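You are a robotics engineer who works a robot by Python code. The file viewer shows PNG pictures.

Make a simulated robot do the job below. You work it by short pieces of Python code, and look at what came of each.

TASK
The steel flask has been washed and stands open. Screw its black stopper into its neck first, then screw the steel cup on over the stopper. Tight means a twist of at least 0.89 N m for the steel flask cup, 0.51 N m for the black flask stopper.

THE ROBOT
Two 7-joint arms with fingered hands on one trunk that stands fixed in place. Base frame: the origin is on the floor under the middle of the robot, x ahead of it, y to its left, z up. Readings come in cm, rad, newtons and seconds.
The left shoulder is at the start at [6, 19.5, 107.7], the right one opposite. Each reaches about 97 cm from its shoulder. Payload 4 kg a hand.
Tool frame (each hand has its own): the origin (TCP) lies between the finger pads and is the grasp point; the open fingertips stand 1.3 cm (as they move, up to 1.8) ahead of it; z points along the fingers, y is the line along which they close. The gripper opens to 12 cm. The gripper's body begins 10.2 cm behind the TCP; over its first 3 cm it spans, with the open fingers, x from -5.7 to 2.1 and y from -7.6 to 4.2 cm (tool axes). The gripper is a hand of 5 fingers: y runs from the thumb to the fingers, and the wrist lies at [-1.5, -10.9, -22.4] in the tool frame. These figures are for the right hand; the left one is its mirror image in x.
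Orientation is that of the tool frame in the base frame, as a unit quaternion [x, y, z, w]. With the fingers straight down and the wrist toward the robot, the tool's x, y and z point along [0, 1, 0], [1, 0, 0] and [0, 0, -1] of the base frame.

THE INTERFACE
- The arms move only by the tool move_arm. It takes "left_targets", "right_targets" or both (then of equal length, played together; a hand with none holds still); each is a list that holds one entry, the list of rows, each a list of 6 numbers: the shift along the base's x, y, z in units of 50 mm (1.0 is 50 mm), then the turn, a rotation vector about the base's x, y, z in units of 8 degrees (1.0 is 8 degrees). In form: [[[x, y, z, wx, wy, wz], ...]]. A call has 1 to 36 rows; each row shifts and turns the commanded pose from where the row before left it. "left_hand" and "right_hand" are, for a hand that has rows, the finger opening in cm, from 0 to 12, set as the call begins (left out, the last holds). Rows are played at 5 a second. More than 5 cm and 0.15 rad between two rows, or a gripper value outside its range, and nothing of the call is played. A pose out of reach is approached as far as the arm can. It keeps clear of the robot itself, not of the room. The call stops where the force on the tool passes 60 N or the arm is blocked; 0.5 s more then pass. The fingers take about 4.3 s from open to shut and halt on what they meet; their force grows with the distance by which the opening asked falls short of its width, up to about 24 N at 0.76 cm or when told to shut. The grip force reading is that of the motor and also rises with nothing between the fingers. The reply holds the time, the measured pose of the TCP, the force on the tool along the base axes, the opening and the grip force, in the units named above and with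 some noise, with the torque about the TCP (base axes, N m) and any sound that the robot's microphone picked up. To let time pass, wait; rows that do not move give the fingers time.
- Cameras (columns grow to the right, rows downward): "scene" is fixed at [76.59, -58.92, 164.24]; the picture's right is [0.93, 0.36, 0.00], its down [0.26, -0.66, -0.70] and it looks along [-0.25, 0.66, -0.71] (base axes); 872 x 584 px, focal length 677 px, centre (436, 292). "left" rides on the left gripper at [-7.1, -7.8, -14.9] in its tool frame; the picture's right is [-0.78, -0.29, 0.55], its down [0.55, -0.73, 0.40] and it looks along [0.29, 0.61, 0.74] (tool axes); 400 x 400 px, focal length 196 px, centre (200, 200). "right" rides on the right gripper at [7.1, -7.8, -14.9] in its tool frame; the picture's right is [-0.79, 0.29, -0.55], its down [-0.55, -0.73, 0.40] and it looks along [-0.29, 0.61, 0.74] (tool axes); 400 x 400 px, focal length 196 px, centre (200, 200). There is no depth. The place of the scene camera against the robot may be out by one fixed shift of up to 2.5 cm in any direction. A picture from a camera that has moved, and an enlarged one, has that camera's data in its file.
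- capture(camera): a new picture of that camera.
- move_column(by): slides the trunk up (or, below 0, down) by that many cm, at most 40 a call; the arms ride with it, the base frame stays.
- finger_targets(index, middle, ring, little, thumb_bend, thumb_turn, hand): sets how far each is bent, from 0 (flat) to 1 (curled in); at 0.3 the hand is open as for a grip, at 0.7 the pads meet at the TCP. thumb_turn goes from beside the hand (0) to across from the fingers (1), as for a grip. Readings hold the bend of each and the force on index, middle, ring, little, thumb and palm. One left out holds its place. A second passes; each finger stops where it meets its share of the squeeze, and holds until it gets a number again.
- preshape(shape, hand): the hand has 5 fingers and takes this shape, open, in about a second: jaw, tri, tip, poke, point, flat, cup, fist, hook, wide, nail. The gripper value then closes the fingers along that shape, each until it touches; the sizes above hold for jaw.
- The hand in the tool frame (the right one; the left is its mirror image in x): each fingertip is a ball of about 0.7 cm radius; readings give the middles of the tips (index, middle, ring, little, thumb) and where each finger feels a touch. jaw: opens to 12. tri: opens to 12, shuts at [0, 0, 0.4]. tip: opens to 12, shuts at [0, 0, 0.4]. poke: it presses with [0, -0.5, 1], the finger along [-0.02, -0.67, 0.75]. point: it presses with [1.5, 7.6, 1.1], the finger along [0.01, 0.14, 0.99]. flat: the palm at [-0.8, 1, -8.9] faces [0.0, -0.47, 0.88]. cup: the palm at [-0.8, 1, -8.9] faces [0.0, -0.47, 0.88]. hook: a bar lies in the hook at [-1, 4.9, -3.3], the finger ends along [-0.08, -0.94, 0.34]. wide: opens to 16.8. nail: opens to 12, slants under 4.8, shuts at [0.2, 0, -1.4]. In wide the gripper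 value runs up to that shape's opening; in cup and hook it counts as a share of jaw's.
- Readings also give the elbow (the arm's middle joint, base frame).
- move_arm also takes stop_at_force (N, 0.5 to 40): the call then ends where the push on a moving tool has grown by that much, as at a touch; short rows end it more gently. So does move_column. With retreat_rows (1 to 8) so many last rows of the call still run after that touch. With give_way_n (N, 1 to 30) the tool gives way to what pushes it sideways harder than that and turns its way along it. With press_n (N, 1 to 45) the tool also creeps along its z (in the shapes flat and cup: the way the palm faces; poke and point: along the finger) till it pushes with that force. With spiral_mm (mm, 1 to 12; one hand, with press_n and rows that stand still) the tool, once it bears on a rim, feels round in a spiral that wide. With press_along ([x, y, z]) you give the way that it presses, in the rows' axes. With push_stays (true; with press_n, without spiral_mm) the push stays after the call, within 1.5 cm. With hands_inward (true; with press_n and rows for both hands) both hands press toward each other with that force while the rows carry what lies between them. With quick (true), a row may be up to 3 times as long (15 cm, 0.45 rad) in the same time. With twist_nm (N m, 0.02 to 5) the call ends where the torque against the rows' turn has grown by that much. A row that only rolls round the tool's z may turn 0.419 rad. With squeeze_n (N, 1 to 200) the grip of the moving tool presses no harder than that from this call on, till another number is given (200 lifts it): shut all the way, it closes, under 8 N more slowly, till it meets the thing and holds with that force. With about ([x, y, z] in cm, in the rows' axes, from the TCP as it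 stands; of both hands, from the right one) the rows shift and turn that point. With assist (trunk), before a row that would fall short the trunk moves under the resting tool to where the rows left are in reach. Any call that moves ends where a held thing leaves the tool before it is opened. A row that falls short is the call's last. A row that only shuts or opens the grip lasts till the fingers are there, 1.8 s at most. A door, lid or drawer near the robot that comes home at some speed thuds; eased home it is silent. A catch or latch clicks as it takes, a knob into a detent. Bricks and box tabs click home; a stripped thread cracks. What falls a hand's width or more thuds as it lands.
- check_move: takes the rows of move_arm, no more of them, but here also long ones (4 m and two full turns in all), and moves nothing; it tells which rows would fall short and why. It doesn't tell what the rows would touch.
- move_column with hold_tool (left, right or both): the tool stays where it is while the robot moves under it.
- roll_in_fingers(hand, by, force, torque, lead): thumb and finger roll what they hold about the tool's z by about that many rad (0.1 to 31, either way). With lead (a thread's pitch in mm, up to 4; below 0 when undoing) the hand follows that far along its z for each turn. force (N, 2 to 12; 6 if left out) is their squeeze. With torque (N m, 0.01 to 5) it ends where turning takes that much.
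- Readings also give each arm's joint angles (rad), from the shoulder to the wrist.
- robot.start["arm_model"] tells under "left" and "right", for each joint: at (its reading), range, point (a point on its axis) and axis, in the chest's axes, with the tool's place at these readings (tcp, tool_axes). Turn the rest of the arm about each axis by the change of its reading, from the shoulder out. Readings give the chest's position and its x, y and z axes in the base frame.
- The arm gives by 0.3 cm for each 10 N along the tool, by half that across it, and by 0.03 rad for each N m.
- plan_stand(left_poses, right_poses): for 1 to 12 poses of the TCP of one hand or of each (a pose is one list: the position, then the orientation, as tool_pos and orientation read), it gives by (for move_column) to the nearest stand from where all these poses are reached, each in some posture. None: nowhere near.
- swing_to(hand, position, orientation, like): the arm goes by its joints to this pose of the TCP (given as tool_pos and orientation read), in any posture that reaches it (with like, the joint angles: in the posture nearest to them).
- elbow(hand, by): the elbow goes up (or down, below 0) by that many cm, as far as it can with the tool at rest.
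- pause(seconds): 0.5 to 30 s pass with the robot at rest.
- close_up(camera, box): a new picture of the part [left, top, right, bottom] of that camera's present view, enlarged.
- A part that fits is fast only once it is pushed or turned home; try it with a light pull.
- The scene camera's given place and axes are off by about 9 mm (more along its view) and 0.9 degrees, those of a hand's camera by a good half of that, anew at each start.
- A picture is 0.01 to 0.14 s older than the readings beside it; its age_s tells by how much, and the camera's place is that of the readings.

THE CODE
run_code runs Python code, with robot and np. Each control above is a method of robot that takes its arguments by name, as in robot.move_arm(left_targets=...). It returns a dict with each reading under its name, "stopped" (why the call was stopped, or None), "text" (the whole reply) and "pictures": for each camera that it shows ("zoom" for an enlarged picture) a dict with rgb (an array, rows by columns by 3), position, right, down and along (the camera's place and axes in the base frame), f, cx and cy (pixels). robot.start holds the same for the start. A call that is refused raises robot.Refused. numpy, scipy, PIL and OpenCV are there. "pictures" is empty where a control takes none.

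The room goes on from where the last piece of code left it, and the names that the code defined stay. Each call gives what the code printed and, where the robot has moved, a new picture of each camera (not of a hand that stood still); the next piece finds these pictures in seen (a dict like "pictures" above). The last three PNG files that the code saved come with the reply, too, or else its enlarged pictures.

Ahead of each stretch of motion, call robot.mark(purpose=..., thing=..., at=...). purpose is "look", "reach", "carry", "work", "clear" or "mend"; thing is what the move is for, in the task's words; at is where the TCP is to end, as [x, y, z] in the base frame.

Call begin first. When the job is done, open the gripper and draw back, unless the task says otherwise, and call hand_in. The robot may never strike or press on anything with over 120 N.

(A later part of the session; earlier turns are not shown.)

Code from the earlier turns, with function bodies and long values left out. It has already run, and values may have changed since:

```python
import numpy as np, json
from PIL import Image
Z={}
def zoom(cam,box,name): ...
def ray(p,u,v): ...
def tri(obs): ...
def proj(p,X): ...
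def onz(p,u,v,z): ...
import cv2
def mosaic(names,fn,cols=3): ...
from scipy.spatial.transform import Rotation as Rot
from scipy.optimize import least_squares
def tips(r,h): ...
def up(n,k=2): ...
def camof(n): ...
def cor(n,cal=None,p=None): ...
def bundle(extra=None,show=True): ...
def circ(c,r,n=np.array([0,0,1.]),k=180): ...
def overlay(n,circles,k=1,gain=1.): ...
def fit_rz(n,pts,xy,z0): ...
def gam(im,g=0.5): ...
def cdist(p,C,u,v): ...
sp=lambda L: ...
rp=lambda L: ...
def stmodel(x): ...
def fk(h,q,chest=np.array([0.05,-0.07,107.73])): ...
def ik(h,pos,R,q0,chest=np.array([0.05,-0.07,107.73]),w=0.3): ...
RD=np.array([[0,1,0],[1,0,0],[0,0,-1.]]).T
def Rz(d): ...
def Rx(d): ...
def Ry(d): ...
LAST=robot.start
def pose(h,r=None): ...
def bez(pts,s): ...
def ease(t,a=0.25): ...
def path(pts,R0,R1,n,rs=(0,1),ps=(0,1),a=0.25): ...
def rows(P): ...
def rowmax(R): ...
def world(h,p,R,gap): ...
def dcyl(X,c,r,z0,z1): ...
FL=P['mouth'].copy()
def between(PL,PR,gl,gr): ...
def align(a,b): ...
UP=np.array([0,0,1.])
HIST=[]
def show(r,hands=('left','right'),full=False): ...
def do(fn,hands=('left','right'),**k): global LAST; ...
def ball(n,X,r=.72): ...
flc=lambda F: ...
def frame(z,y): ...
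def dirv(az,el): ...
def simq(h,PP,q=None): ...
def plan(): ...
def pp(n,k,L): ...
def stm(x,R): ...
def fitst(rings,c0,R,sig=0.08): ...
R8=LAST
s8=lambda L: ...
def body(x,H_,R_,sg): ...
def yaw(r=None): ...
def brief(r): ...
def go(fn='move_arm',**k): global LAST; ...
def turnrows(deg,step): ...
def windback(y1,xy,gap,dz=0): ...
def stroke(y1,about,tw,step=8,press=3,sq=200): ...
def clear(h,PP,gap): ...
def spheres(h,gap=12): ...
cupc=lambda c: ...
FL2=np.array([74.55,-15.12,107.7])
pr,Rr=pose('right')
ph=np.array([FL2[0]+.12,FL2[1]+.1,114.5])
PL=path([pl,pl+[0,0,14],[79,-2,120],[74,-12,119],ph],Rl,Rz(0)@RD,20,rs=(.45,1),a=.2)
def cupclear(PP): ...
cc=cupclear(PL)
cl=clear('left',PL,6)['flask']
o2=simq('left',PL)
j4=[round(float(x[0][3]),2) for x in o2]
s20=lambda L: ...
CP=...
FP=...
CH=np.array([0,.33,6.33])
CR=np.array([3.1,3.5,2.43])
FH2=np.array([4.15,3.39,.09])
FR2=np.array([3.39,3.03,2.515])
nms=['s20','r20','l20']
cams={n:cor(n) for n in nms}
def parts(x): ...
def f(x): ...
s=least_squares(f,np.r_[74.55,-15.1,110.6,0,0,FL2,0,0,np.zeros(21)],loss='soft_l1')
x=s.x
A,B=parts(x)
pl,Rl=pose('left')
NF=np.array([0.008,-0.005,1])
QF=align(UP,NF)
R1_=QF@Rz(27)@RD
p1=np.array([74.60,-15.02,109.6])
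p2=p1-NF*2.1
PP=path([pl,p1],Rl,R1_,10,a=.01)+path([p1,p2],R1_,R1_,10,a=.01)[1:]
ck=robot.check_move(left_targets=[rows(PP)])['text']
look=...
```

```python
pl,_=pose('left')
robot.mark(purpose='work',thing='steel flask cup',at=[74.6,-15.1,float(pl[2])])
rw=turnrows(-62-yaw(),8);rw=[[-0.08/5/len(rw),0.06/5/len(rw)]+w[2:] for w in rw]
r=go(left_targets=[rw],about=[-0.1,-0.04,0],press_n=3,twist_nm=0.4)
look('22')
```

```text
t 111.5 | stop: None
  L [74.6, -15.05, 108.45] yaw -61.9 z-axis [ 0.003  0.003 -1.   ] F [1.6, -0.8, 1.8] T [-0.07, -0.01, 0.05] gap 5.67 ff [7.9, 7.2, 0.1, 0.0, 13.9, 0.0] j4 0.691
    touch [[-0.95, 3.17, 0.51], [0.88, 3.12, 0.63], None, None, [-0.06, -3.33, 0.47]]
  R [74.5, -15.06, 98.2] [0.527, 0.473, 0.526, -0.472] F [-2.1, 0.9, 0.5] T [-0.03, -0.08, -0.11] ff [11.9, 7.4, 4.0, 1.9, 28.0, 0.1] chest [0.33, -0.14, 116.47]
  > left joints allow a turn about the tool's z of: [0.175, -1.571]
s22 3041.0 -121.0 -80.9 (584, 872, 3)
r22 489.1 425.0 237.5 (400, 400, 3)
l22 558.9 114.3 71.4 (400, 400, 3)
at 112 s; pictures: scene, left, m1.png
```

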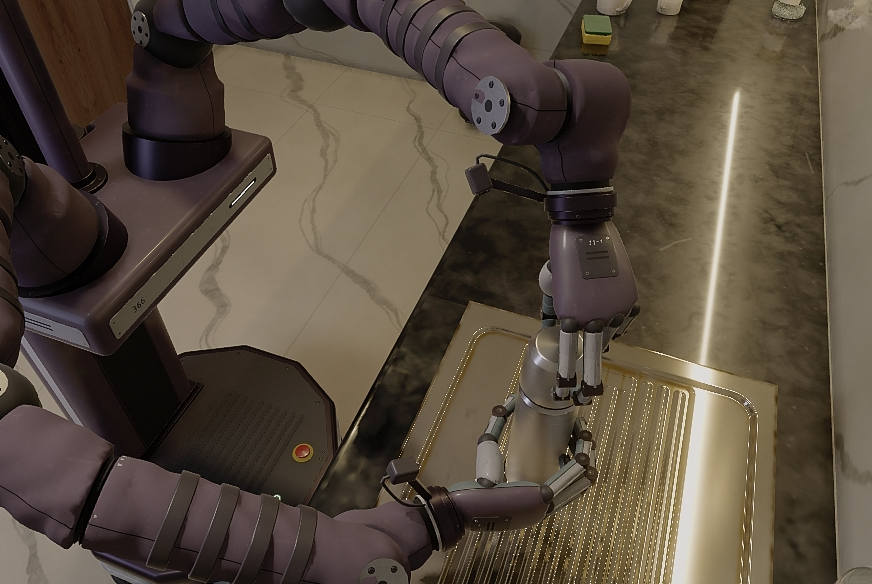

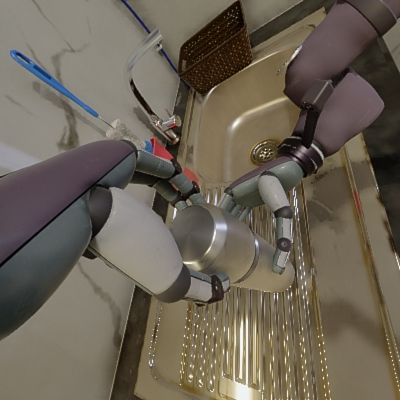

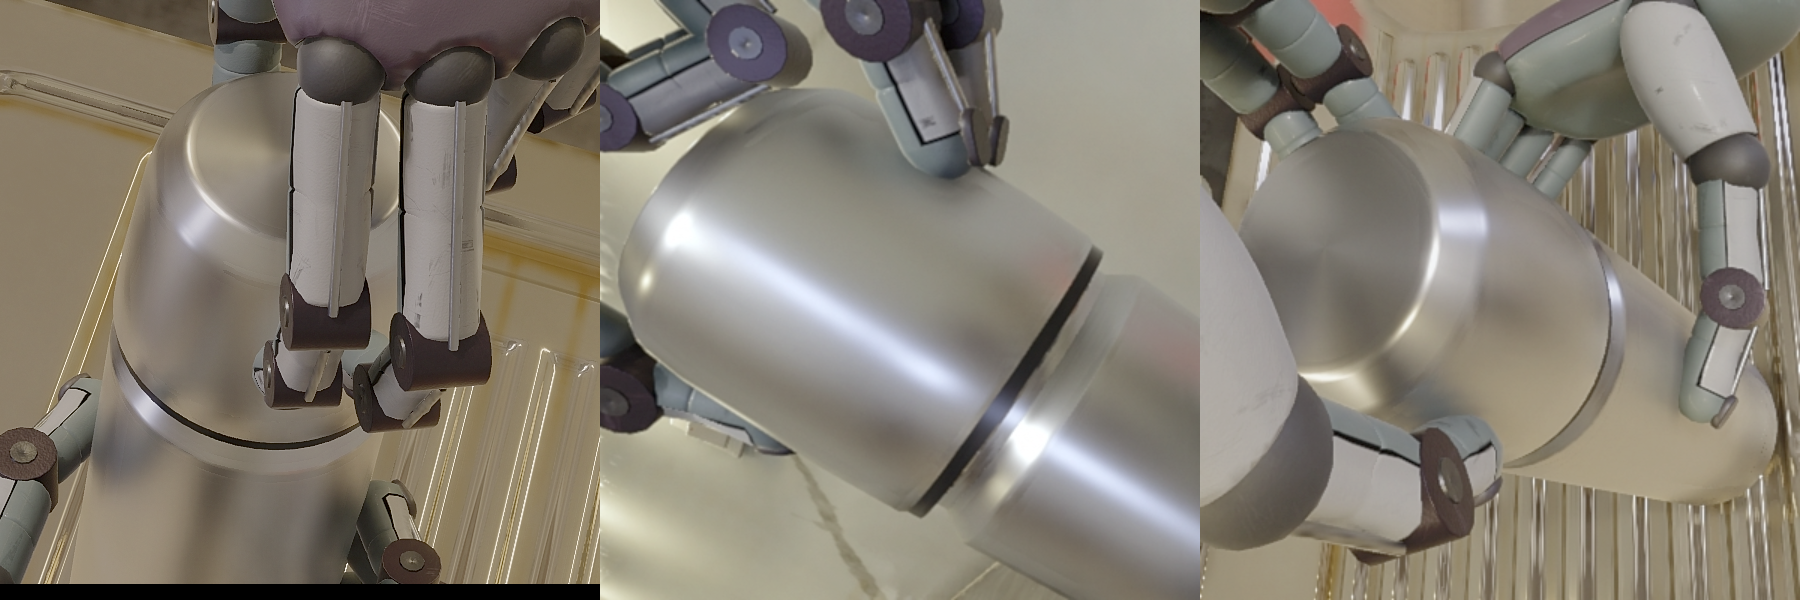

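```python
r=windback(28,(74.62,-15.02),7.9,dz=0.0)
if r['stopped'] is None:
    r=stroke(-63,(-0.11,-0.07),0.6,step=8)
look('23')
```

```text
t 115.3 | stop: None
  L [74.48, -15.04, 108.28] yaw 27.9 z-axis [-0.002  0.001 -1.   ] F [-0.2, -0.3, 0.0] T [-0.01, -0.01, -0.03] gap 8.05 ff [0.0, 0.0, 0.1, 0.1, 0.0, 0.0] j4 0.613
    touch None
  R [74.55, -15.09, 98.21] [0.527, 0.473, 0.525, -0.472] F [-1.1, 0.9, 1.8] T [-0.01, -0.05, -0.05] ff [12.7, 7.8, 4.1, 1.6, 26.6, 0.0] chest [0.33, -0.2, 116.47]
  > left joints allow a turn about the tool's z of: [1.571, 0.0]
t 119.9 | stop: None
  L [74.41, -15.13, 108.14] yaw -63.0 z-axis [ 0.001  0.006 -1.   ] F [0.5, 0.6, 2.9] T [0.08, 0.03, 0.03] gap 5.6 ff [12.0, 12.9, 0.0, 0.1, 25.3, 0.1] j4 0.663
    touch [[-0.78, 3.18, 0.52], [0.8, 3.08, 0.41], None, None, [-0.08, -3.39, 0.4]]
  R [74.45, -15.27, 98.12] [0.527, 0.473, 0.526, -0.471] F [-1.8, 0.2, 1.8] T [-0.06, -0.09, -0.11] ff [12.4, 8.1, 4.8, 1.6, 29.3, 0.0] chest [0.33, -0.14, 116.47]
  > left joints allow a turn about the tool's z of: [0.0, -1.571]
s23 3041.0 -121.0 -80.9 (584, 872, 3)
r23 489.1 425.0 237.5 (400, 400, 3)
l23 558.9 114.3 71.4 (400, 400, 3)
at 120 s; pictures: scene, left, m1.png
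```

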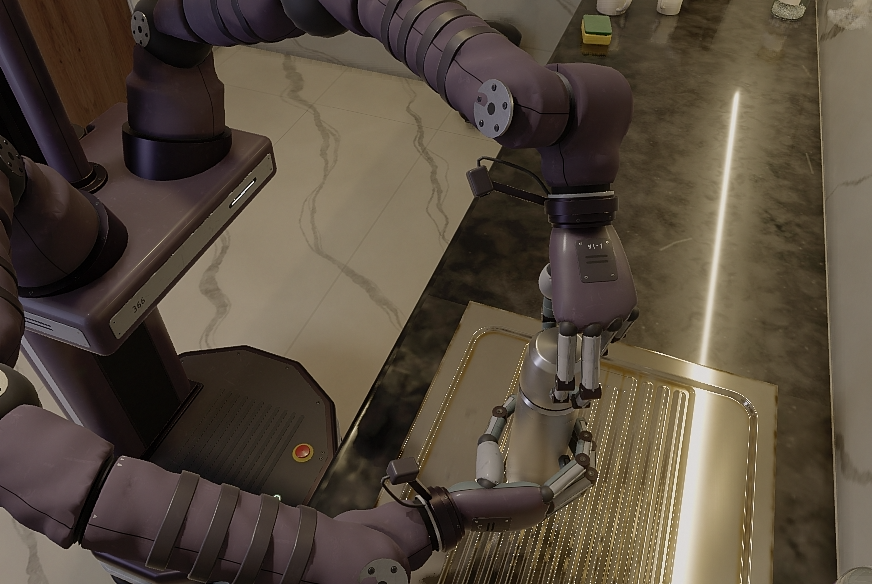

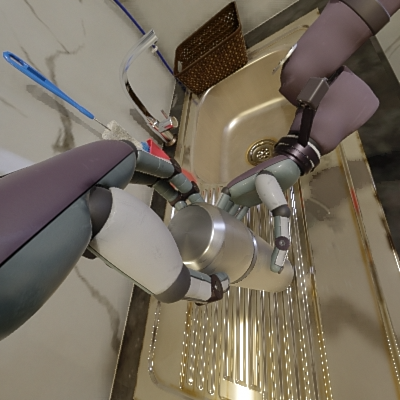

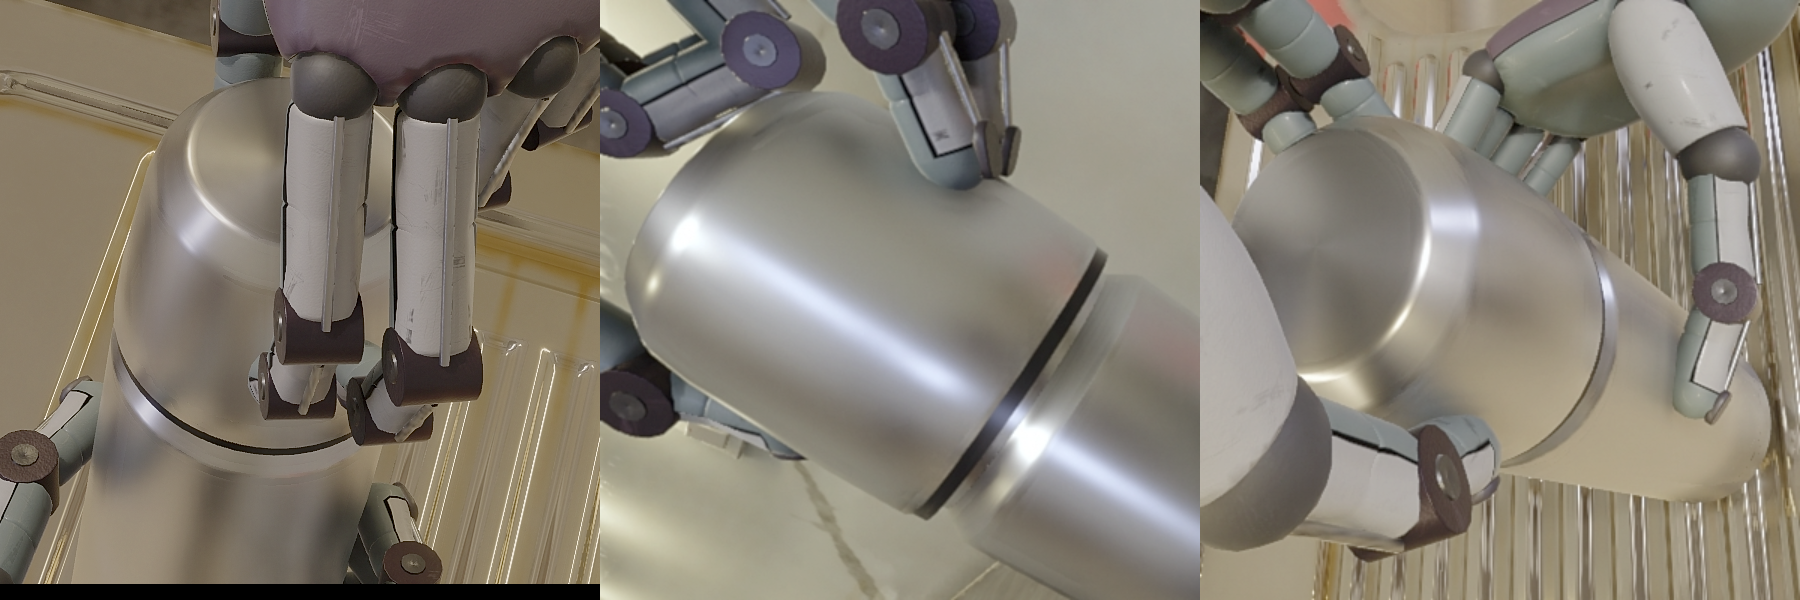

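```python
for k,(zz,st) in enumerate(((108.25,7.5),(108.15,6))):
    r=windback(28,(74.62,-15.05),7.9,dz=zz-pose('left')[0][2])
    if r['stopped'] is not None:break
    r=stroke(-63,(-0.11,-0.07),0.9,step=st)
    if r['stopped'] is not None or r['left_ft_torque'][2]>0.15:break
look('24')
```

```text
t 123.8 | stop: None
  L [74.55, -15.21, 108.13] yaw 28.2 z-axis [ 0.007 -0.004 -1.   ] F [-0.8, 0.0, -0.2] T [0.01, 0.01, 0.03] gap 8.11 ff [0.1, 0.1, 0.0, 0.0, 0.1, 0.0] j4 0.62
    touch None
  R [74.47, -15.26, 98.13] [0.526, 0.473, 0.526, -0.472] F [-0.7, -0.7, 1.4] T [-0.07, -0.06, -0.02] ff [13.5, 8.6, 5.0, 1.8, 28.4, 0.0] chest [0.33, -0.2, 116.47]
  > left joints allow a turn about the tool's z of: [1.745, 0.0]
t 128.4 | stop: None
  L [74.45, -15.35, 107.92] yaw -63.1 z-axis [-0.006 -0.001 -1.   ] F [-1.6, 0.5, 3.0] T [0.15, 0.05, 0.06] gap 5.54 ff [11.0, 12.3, 0.1, 0.0, 26.1, 0.0] j4 0.641
    touch [[-0.61, 3.12, 0.47], [0.89, 3.11, 0.45], None, None, [-0.14, -3.42, 0.35]]
  R [74.52, -15.15, 98.2] [0.528, 0.473, 0.525, -0.471] F [1.8, 0.6, 1.2] T [-0.02, -0.1, -0.03] ff [13.1, 8.1, 4.5, 1.8, 25.5, 0.0] chest [0.33, -0.15, 116.47]
  > left joints allow a turn about the tool's z of: [0.0, -1.571]
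t 132.2 | stop: None
  L [74.76, -14.97, 108.09] yaw 28.2 z-axis [ 0.004 -0.    -1.   ] F [-1.4, -0.5, -0.3] T [-0.02, -0.02, -0.03] gap 7.94 ff [0.1, 0.0, 0.0, 0.0, 0.0, 0.1] j4 0.593
    touch None
  R [74.59, -15.14, 98.12] [0.526, 0.474, 0.525, -0.472] F [0.3, -0.4, 0.6] T [-0.04, -0.1, 0.0] ff [12.8, 7.3, 4.5, 2.1, 26.7, 0.0] chest [0.26, -0.12, 116.47]
  > left joints allow a turn about the tool's z of: [1.571, 0.0]
t 138.0 | stop: None
  L [74.65, -15.43, 108.05] yaw -61.8 z-axis [ 0.002 -0.001 -1.   ] F [-0.3, -3.8, 3.6] T [0.02, 0.03, 0.89] gap 5.23 ff [12.1, 17.2, 0.0, 0.1, 25.7, 0.0] j4 0.651
    touch [[-0.74, 2.9, 0.51], [0.79, 2.93, 0.53], None, None, [-0.47, -3.46, 0.5]]
  R [74.56, -14.94, 98.32] [0.532, 0.468, 0.531, -0.465] F [0.4, 5.9, 0.4] T [-0.12, -0.14, -0.82] ff [11.9, 7.2, 4.3, 3.1, 30.4, 0.0] chest [0.34, -0.11, 116.49]
  > left joints allow a turn about the tool's z of: [0.0, -1.571]
s24 3041.0 -121.0 -80.9 (584, 872, 3)
r24 489.1 425.0 237.5 (400, 400, 3)
l24 558.9 114.3 71.4 (400, 400, 3)
at 138 s; pictures: scene, left, m1.png
```

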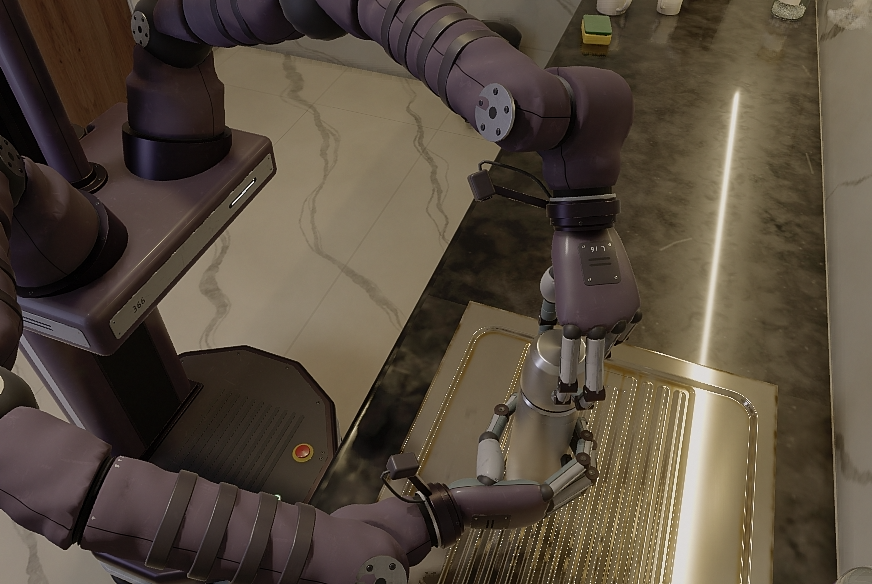

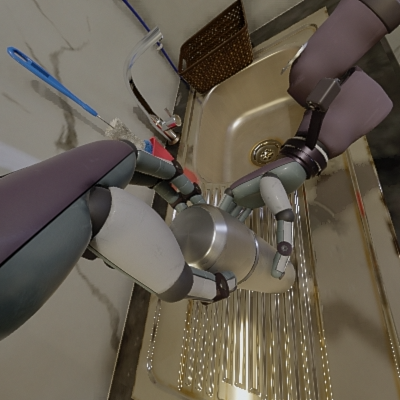

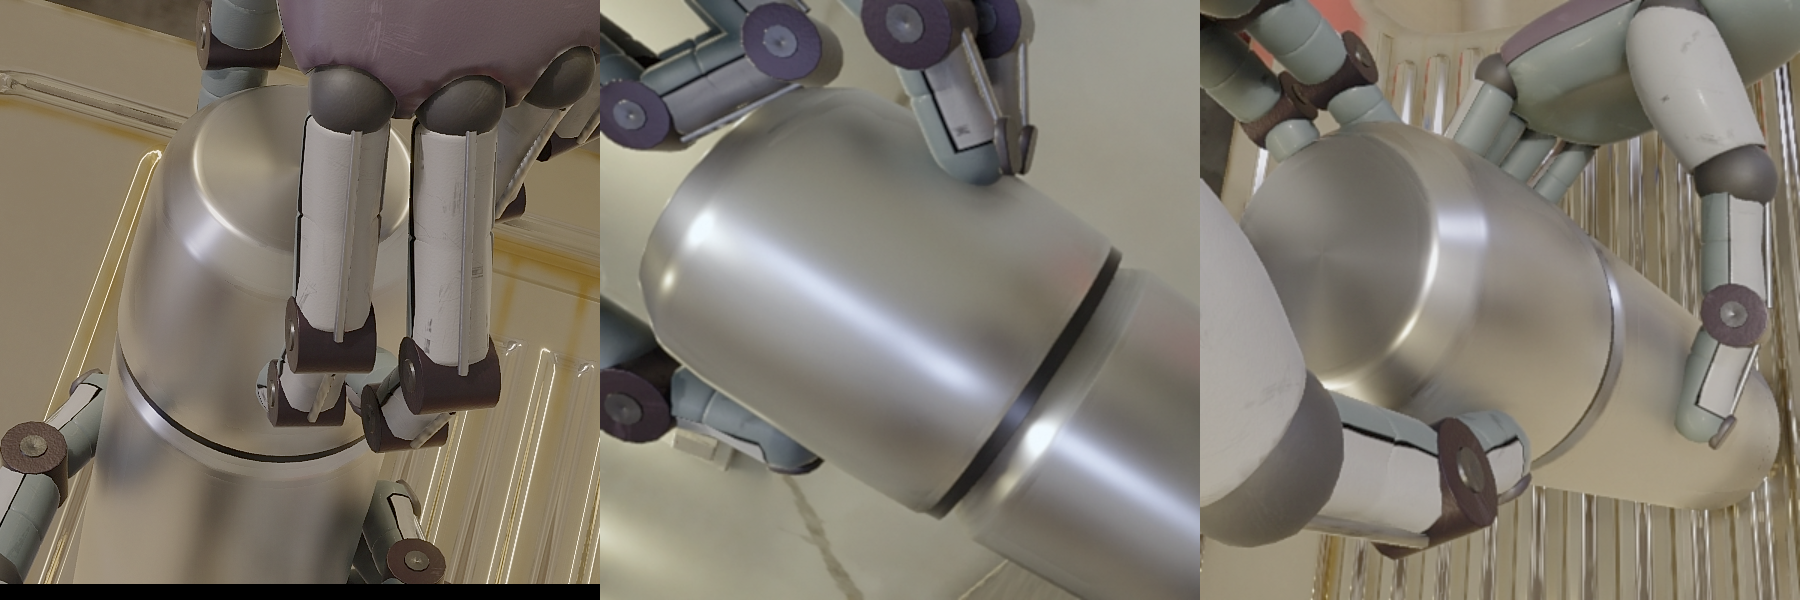

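```python
for d in (-6,-8,-10): print(d,robot.check_move(left_targets=[turnrows(d,2)])['text'].split('\n')[0])
print(LAST['right_touch'],LAST['right_fingertips'])
if 'every row is in reach' in robot.check_move(left_targets=[turnrows(-8,1.2)])['text']:
    r=go(left_targets=[turnrows(-8,1.2)],about=[-0.1,0.2,0],twist_nm=0.25)
    print(LAST['right_touch'],LAST['right_fingertips'])
    look('25')
```

```text
-6 every row is in reach
-8 every row is in reach
-10 every row is in reach
[[0.64, 3.1, 0.38], [-0.99, 3.07, 0.41], [-2.72, 3.15, 0.03], [-4.19, 3.04, -1.38], [0.0, -3.52, 0.05]] [[0.54, 3.65, 0.45], [-1.02, 3.59, 0.46], [-2.7, 3.65, 0.13], [-4.12, 3.38, -1.47], [-0.01, -3.9, 0.35]]
t 140.3 | stop: None
  L [74.98, -15.33, 108.0] yaw -69.5 z-axis [ 0.001 -0.008 -1.   ] F [-1.3, -3.5, 2.6] T [0.04, -0.02, 1.02] gap 5.23 ff [13.2, 16.4, 0.0, 0.0, 25.5, 0.1] j4 0.295
    touch [[-0.76, 2.97, 0.58], [0.76, 2.88, 0.48], None, None, [-0.3, -3.53, 0.47]]
  R [74.61, -14.96, 98.33] [0.534, 0.467, 0.532, -0.463] F [0.4, 5.1, 0.2] T [-0.16, -0.16, -0.95] ff [12.4, 7.1, 4.0, 3.4, 30.9, 0.0] chest [0.35, -0.13, 116.5]
  > left joints allow a turn about the tool's z of: [0.0, 0.0]
[[0.64, 3.22, 0.4], [-0.97, 3.04, 0.44], [-2.7, 3.15, 0.08], [-4.15, 3.01, -1.42], [-0.04, -3.55, 0.11]] [[0.54, 3.65, 0.45], [-1.11, 3.61, 0.37], [-2.75, 3.63, 0.12], [-4.12, 3.38, -1.47], [0.03, -3.85, 0.37]]
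s25 3041.0 -121.0 -80.9 (584, 872, 3)
r25 489.1 425.0 237.5 (400, 400, 3)
l25 558.9 114.3 71.4 (400, 400, 3)
at 140 s; pictures: scene, left, m1.png
```

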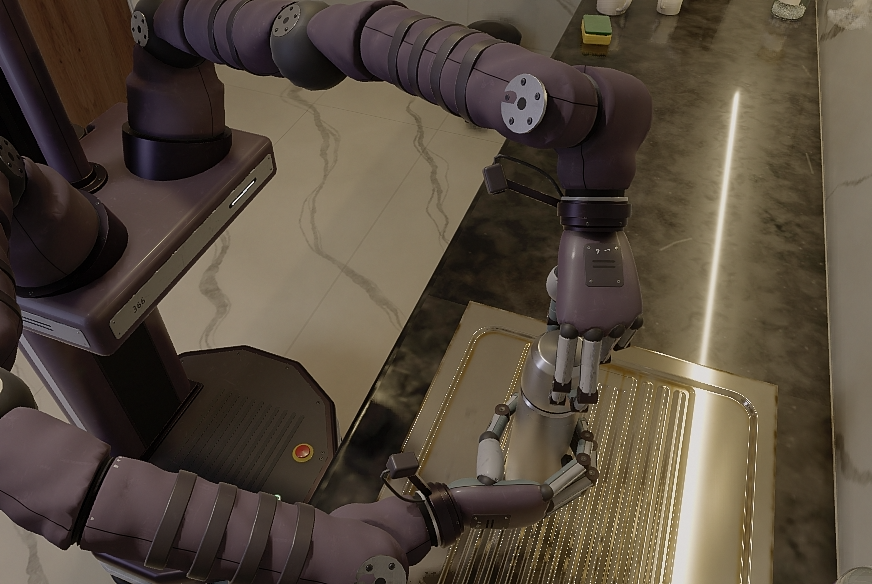

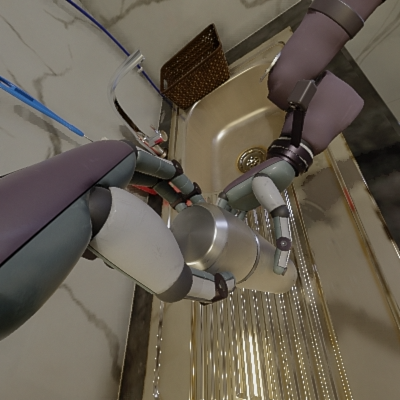

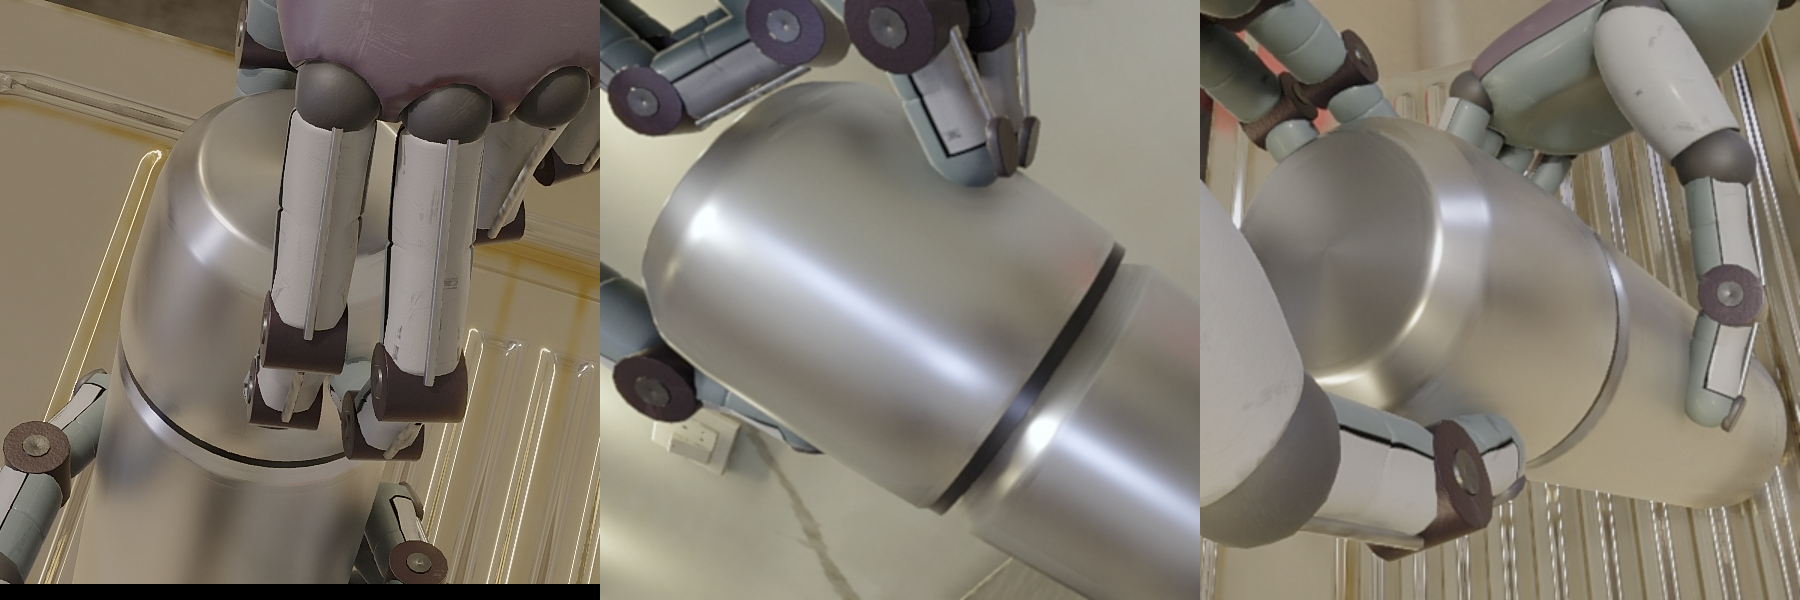

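```python
pr,_=pose('right')
robot.mark(purpose='work',thing='steel flask cup',at=[float(v) for v in pr])
r=go(right_targets=[turnrows(6,1.2)],about=[0,0.1,0],twist_nm=0.2)
print(LAST['right_touch'],LAST['right_fingertips'])
look('26')
```

```text
t 141.7 | stop: None
  L [74.82, -15.62, 108.08] yaw -70.0 z-axis [ 0.003 -0.02  -1.   ] F [1.0, -8.1, 2.7] T [-0.35, -0.02, 0.69] gap 5.28 ff [14.3, 17.9, 0.0, 0.1, 22.7, 0.0] j4 0.291
    touch [[-0.91, 2.96, 0.54], [0.65, 3.11, 0.45], None, None, [0.3, -3.38, 0.37]]
  R [74.52, -14.56, 98.35] [0.508, 0.495, 0.505, -0.492] F [-1.4, 9.6, 1.1] T [-0.08, -0.17, -0.63] ff [9.4, 4.8, 3.1, 3.0, 26.2, 0.0] chest [0.34, -0.1, 116.5]
  > right joints allow a turn about the tool's z of: [1.571, -0.873]
[[0.65, 2.96, 0.38], [-0.98, 2.99, 0.29], [-2.73, 2.92, -0.16], [-4.22, 3.16, -1.53], [0.04, -3.33, -0.15]] [[0.57, 3.51, 0.54], [-1.08, 3.54, 0.56], [-2.85, 3.49, -0.04], [-4.17, 3.59, -1.6], [0.07, -3.56, 0.37]]
s26 3041.0 -121.0 -80.9 (584, 872, 3)
r26 489.1 425.0 237.5 (400, 400, 3)
l26 558.9 114.3 71.4 (400, 400, 3)
at 142 s; pictures: scene, right, m1.png
```

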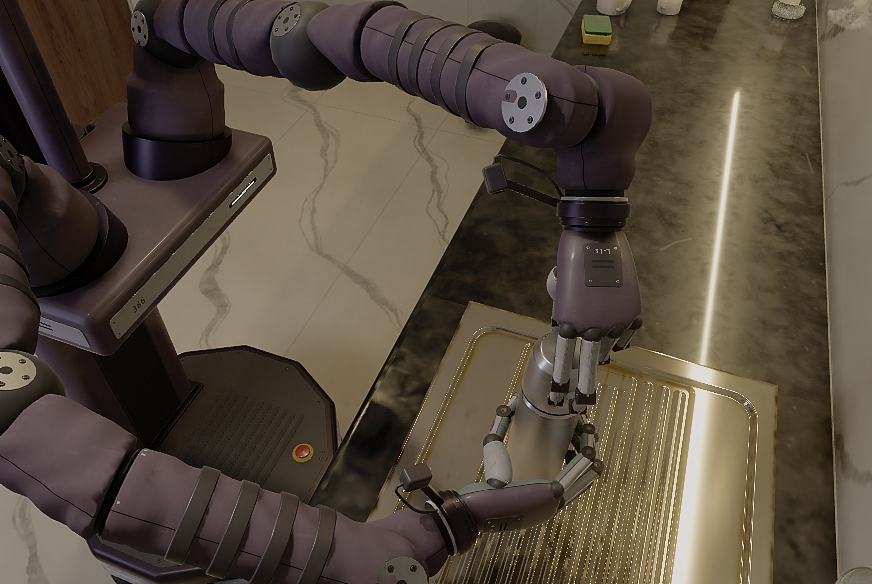

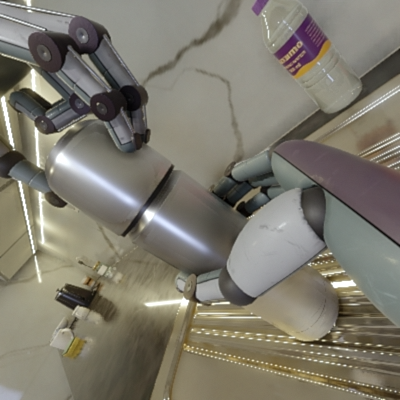

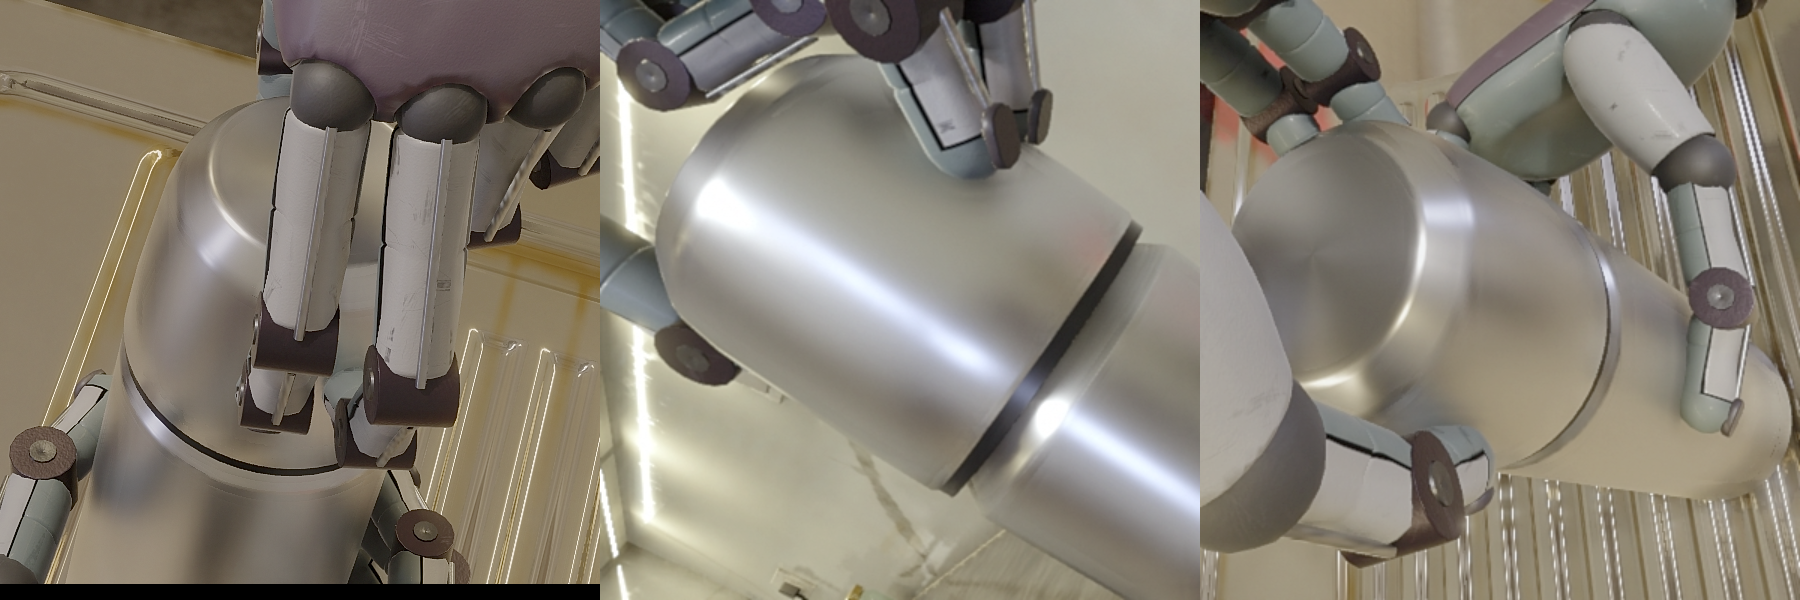

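```python
import re
print(LAST['text'])
print('sounds:',[(h['t'],l) for h in HIST for l in h['text'].split('\n') if re.search('sound|crack|click|thud|heard|micro',l)])
zoom('right',[250,255,350,355],'r26_base');zoom('left',[255,235,315,295],'l26_base');zoom('right',[100,150,200,250],'r26_seam')
for tag,su,sv,lu,lv in(('21',310,160,1328,245),('24',304,168,1325,258),('25',308,174,1328,252),('26',316,182,1315,256)):
    print(tag,tri([(cor('s'+tag),su+140,sv),(cor('l'+tag),(lu-1200)/1.5,lv/1.5)])[0])
mosaic([overlay('r26_base',flc(FL)[4:],2),overlay('l26_base',flc(FL)[4:],2),up('r26_seam'),overlay('r20_base',flc(FL)[4:],2)],'m1.png',2)
```

```text
t: 141.7
left_tool_pos: [74.82, -15.62, 108.08]
left_orientation: [0.985, 0.174, 0.0, 0.01]
left_wrist_force: [1.0, -8.1, 2.7]
left_ft_torque: [-0.35, -0.02, 0.69]
left_finger_gap: 5.28
left_grip_force: 24.4
left_shape: tri
left_bend: [0.52, 0.52, 1.0, 1.0, 0.51, 1.0]
left_finger forces: [14.3, 17.9, 0.0, 0.1, 22.7, 0.0]
left_fingertips: [[-1.04, 3.39, 0.49], [0.86, 3.28, 0.46], [2.45, -0.55, -7.79], [3.75, -0.67, -8.42], [0.33, -3.88, 0.39]]
left_touch: [[-0.91, 2.96, 0.54], [0.65, 3.11, 0.45], -, -, [0.3, -3.38, 0.37]]
left_joint angles: [-0.391, 1.372, 0.651, 0.291, -0.508, 1.204, -0.719]
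left_elbow: [37.63, 6.3, 125.91]
right_tool_pos: [74.52, -14.56, 98.35]
right_orientation: [0.508, 0.495, 0.505, -0.492]
right_wrist_force: [-1.4, 9.6, 1.1]
right_ft_torque: [-0.08, -0.17, -0.63]
right_finger_gap: 5.35
right_grip_force: 24.0
right_shape: jaw
right_bend: [0.52, 0.52, 0.52, 0.53, 0.53, 1.0]
right_finger forces: [9.4, 4.8, 3.1, 3.0, 26.2, 0.0]
right_fingertips: [[0.57, 3.51, 0.54], [-1.08, 3.54, 0.56], [-2.85, 3.49, -0.04], [-4.17, 3.59, -1.6], [0.07, -3.56, 0.37]]
right_touch: [[0.65, 2.96, 0.38], [-0.98, 2.99, 0.29], [-2.73, 2.92, -0.16], [-4.22, 3.16, -1.53], [0.04, -3.33, -0.15]]
right_joint angles: [0.757, 1.292, 0.82, 1.08, 0.742, 0.782, -0.62]
right_elbow: [32.9, -42.45, 115.75]
right joints allow a turn about the tool's z of: [1.571, -0.873]
trunk travel left (down, up): [-58.7, 0.3]
chest position: [0.34, -0.1, 116.5]
chest axes: [[1.0, 0.0001, -0.0028], [-0.0001, 1.0, 0.0011], [0.0028, -0.0011, 1.0]]
sounds: []
r26_base 782.5 -200.0 -220.0 (400, 400, 3)
l26_base 1304.1 -366.7 -233.3 (400, 400, 3)
r26_seam 782.5 400.0 200.0 (400, 400, 3)
21 [ 74.66 -15.28 111.02]
24 [ 74.57 -14.85 110.41]
25 [ 74.73 -15.11 110.58]
26 [ 74.95 -15.2  110.52]
at 142 s; pictures: m1.png
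```

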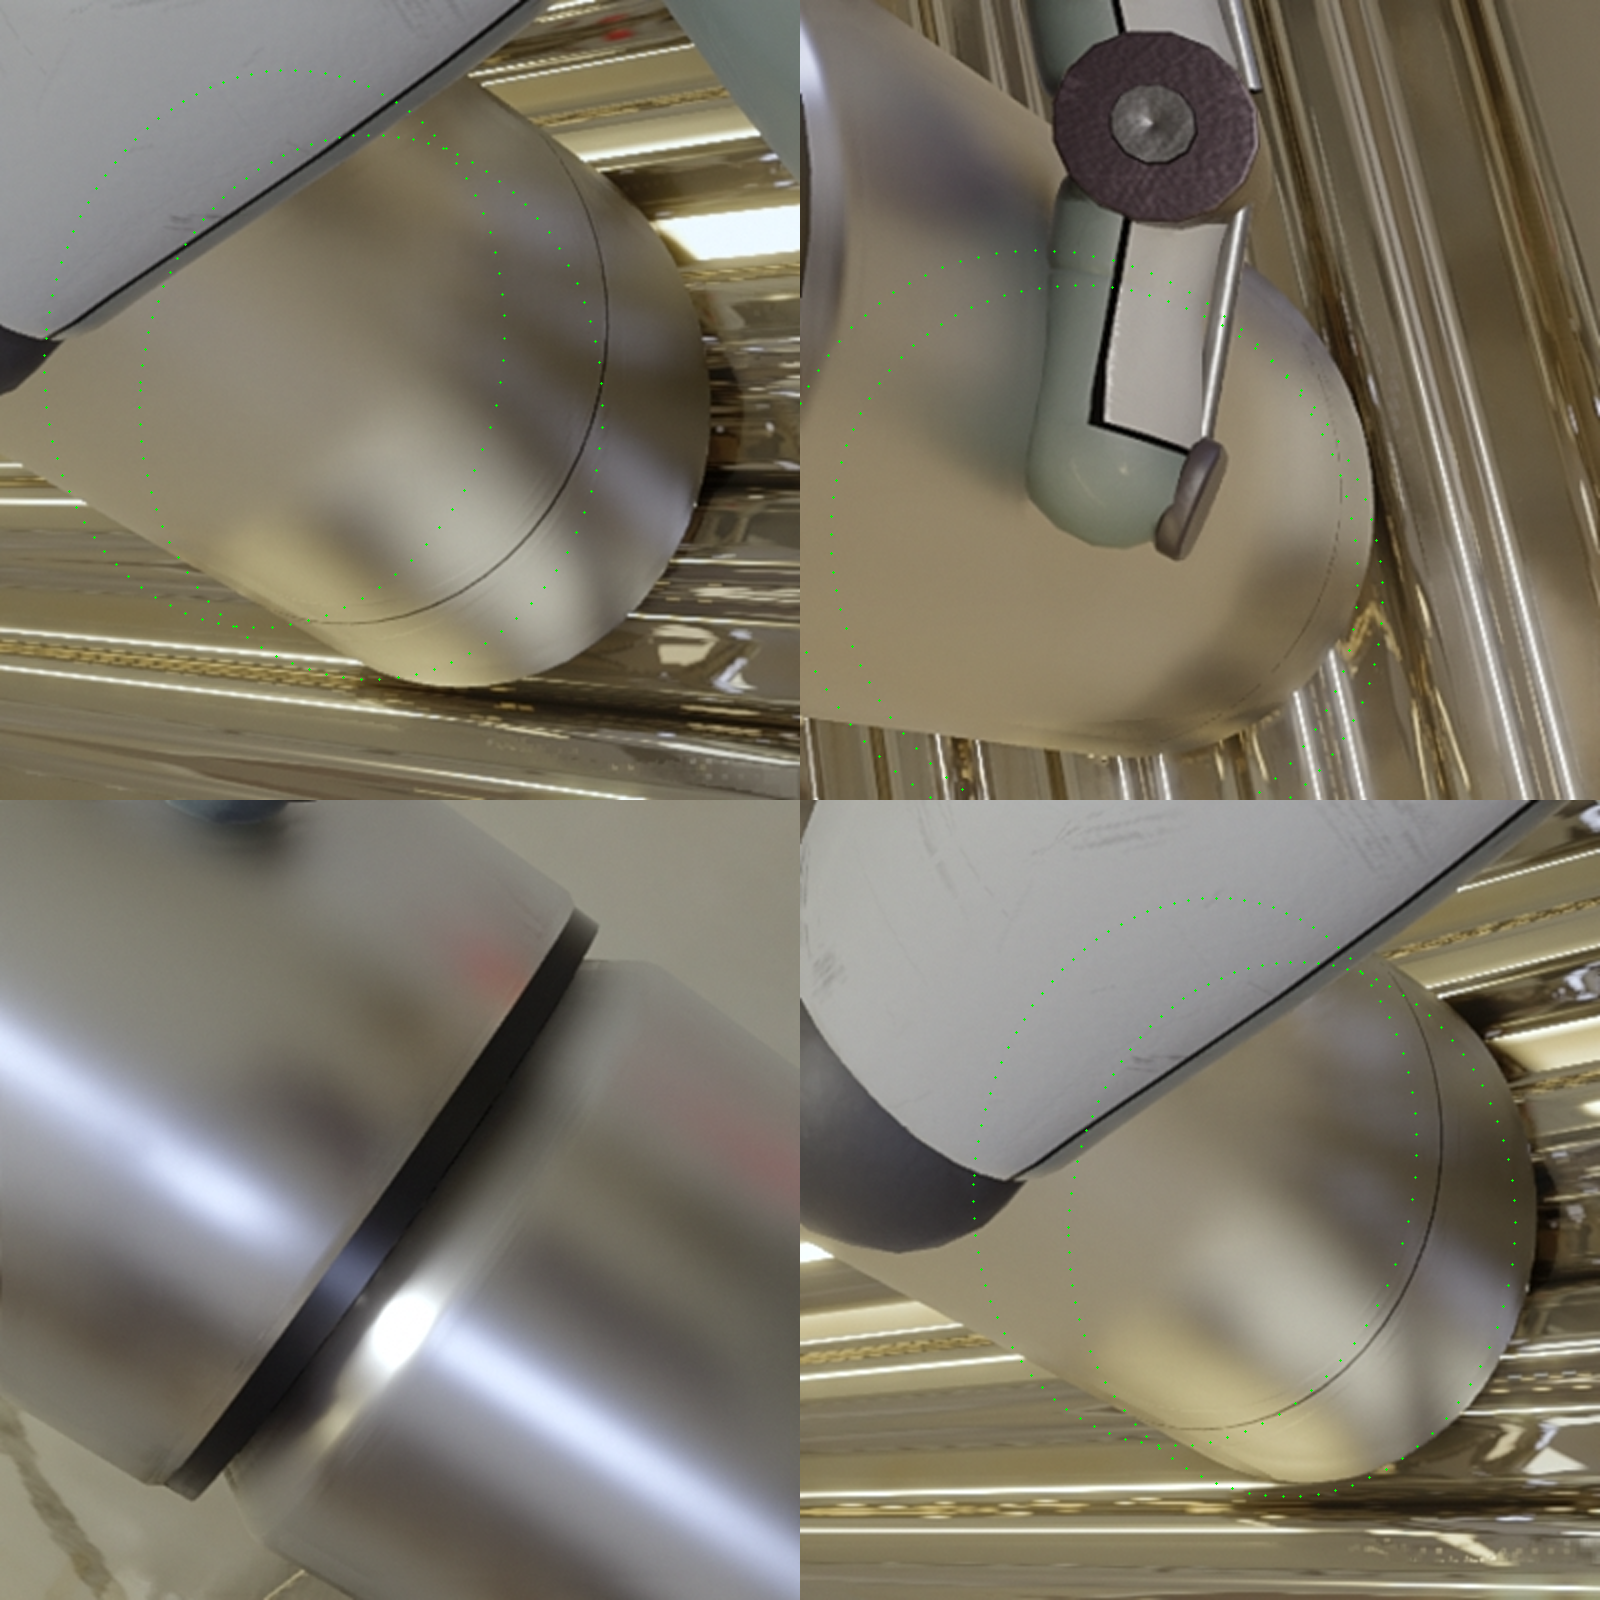

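```python
pl,Rl=pose('left');pe=np.array([66,-2,121.])
PL=path([pl,pl+[-.3,.3,8],[71,-11,120],pe],Rl,Rz(-30)@RD,14,rs=(0,.5),ps=(.04,1))
cl=[]
for p,R in PL:
    X,rr_=world('left',p,R,10);cl.append(round(float((dcyl(X,np.array([74.8,-15.9]),3.4,85,110.5)-rr_).min()),1))
ck=robot.check_move(left_targets=[rows(PL)])['text'];print(ck.split('\n')[0],cl,rowmax(rows(PL)))
if 'every row is in reach' in ck and min(cl)>0.4:
    robot.mark(purpose='clear',thing='steel flask cup',at=[float(v) for v in pe])
    r=go(left_targets=[[[0]*6]+rows(PL)],left_hand=10)
    print(LAST['right_touch'])
    zoom('scene',[440,310,700,520],'s27');zoom('right',[40,90,350,400],'r27')
    mosaic([gam(Z['s27']['rgb'],.8),up('r27')],'m1.png',2)
```

```text
every row is in reach [0.7, 0.8, 1.3, 1.2, 0.8, 1.9, 3.7, 5.2, 6.4, 7.3, 8.4, 9.6, 10.7, 11.4, 11.7] (np.float64(2.28), np.float64(0.133))
t 146.8 | stop: None
  L [65.81, -1.51, 120.73] yaw -31.3 z-axis [-0.011  0.008 -1.   ] F [-0.4, 0.8, -0.1] T [0.01, -0.05, -0.04] gap 10.06 ff [0.0, 0.0, 0.1, 0.0, 0.1, 0.1] j4 1.449
    touch None
  R [74.59, -15.2, 98.19] [0.5, 0.499, 0.502, -0.499] F [0.2, 0.3, 0.7] T [0.1, -0.04, 0.02] ff [15.3, 0.7, 0.9, 6.5, 23.3, 0.0] chest [0.33, -0.09, 116.52]
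  > left joints allow a turn about the tool's z of: [1.396, -2.094]
[[0.83, 3.75, -2.3], [-1.0, 1.35, -0.35], [-2.67, 2.32, -1.05], [-4.2, 3.24, -2.43], [-0.09, -2.82, -2.59]]
s27 1882.5 63.4 -50.1 (584, 872, 3)
r27 252.4 206.5 141.9 (400, 400, 3)
at 147 s; pictures: scene, right, left, m1.png
```

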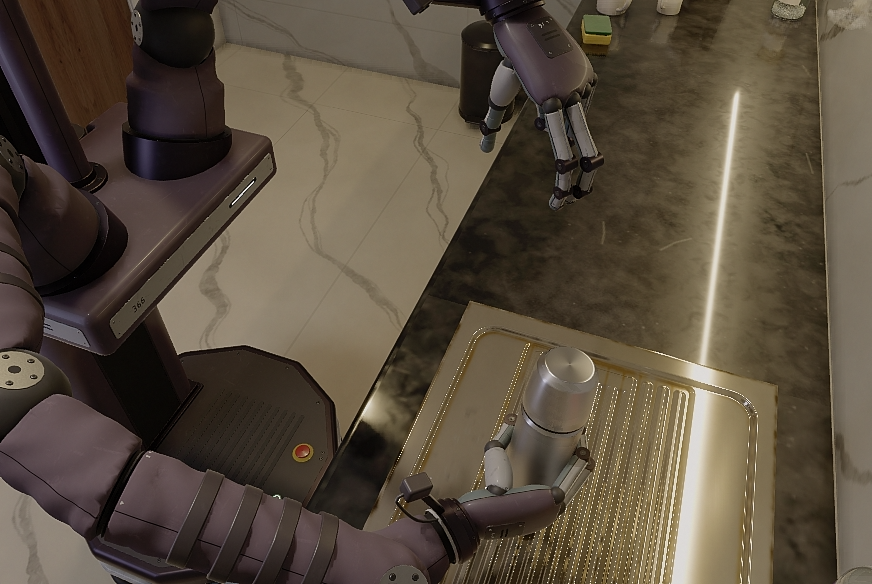

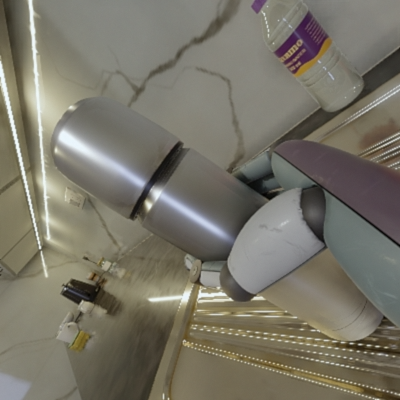

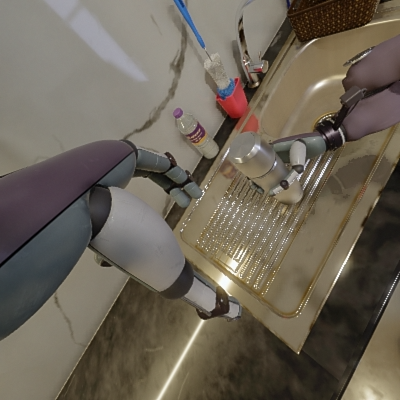

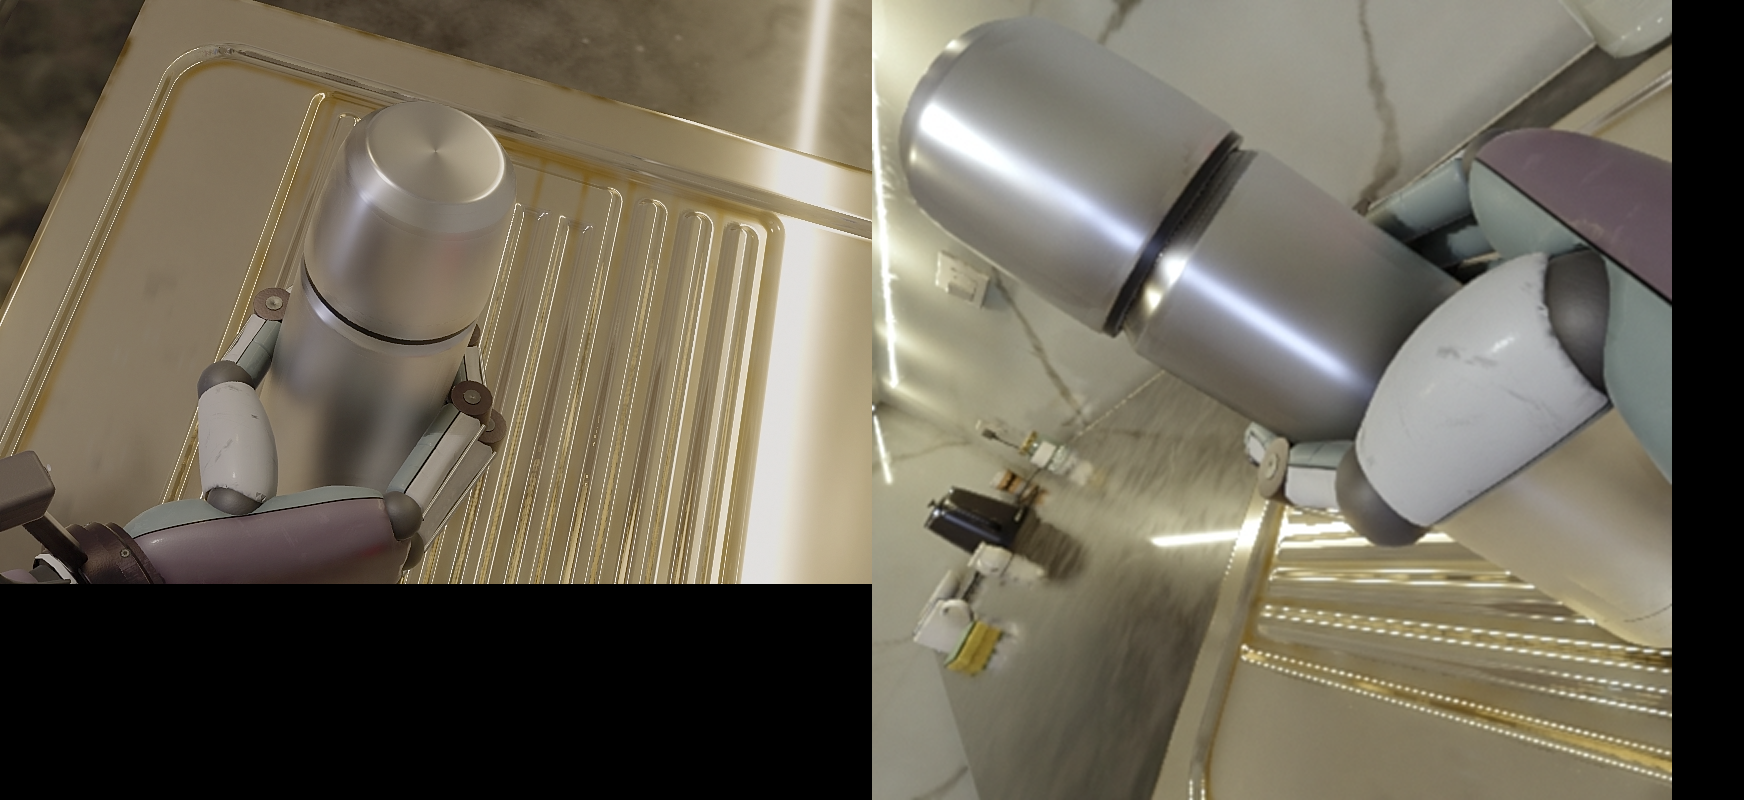

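```python
zoom('left',[218,120,313,215],'l27');zoom('right',[290,250,400,360],'r27_base');zoom('left',[268,172,308,212],'l27_base')
Image.fromarray(up('l27',3)).save('m1.png')
mosaic([up('r27_base'),up('l27_base')],'m2.png',2)
print(LAST['right_fingertips'],LAST['right_finger_gap'])
```

```text
l27 823.7 -75.8 336.8 (400, 400, 3)
r27_base 711.3 -327.3 -181.8 (400, 400, 3)
l27_base 1956.2 -680.0 280.0 (400, 400, 3)
[[0.42, 2.42, 0.39], [-1.07, 1.54, 0.16], [-2.7, 1.69, -0.14], [-4.25, 3.1, -1.45], [0.12, -1.79, 0.08]] 3.12
at 147 s; pictures: m1.png, m2.png
```

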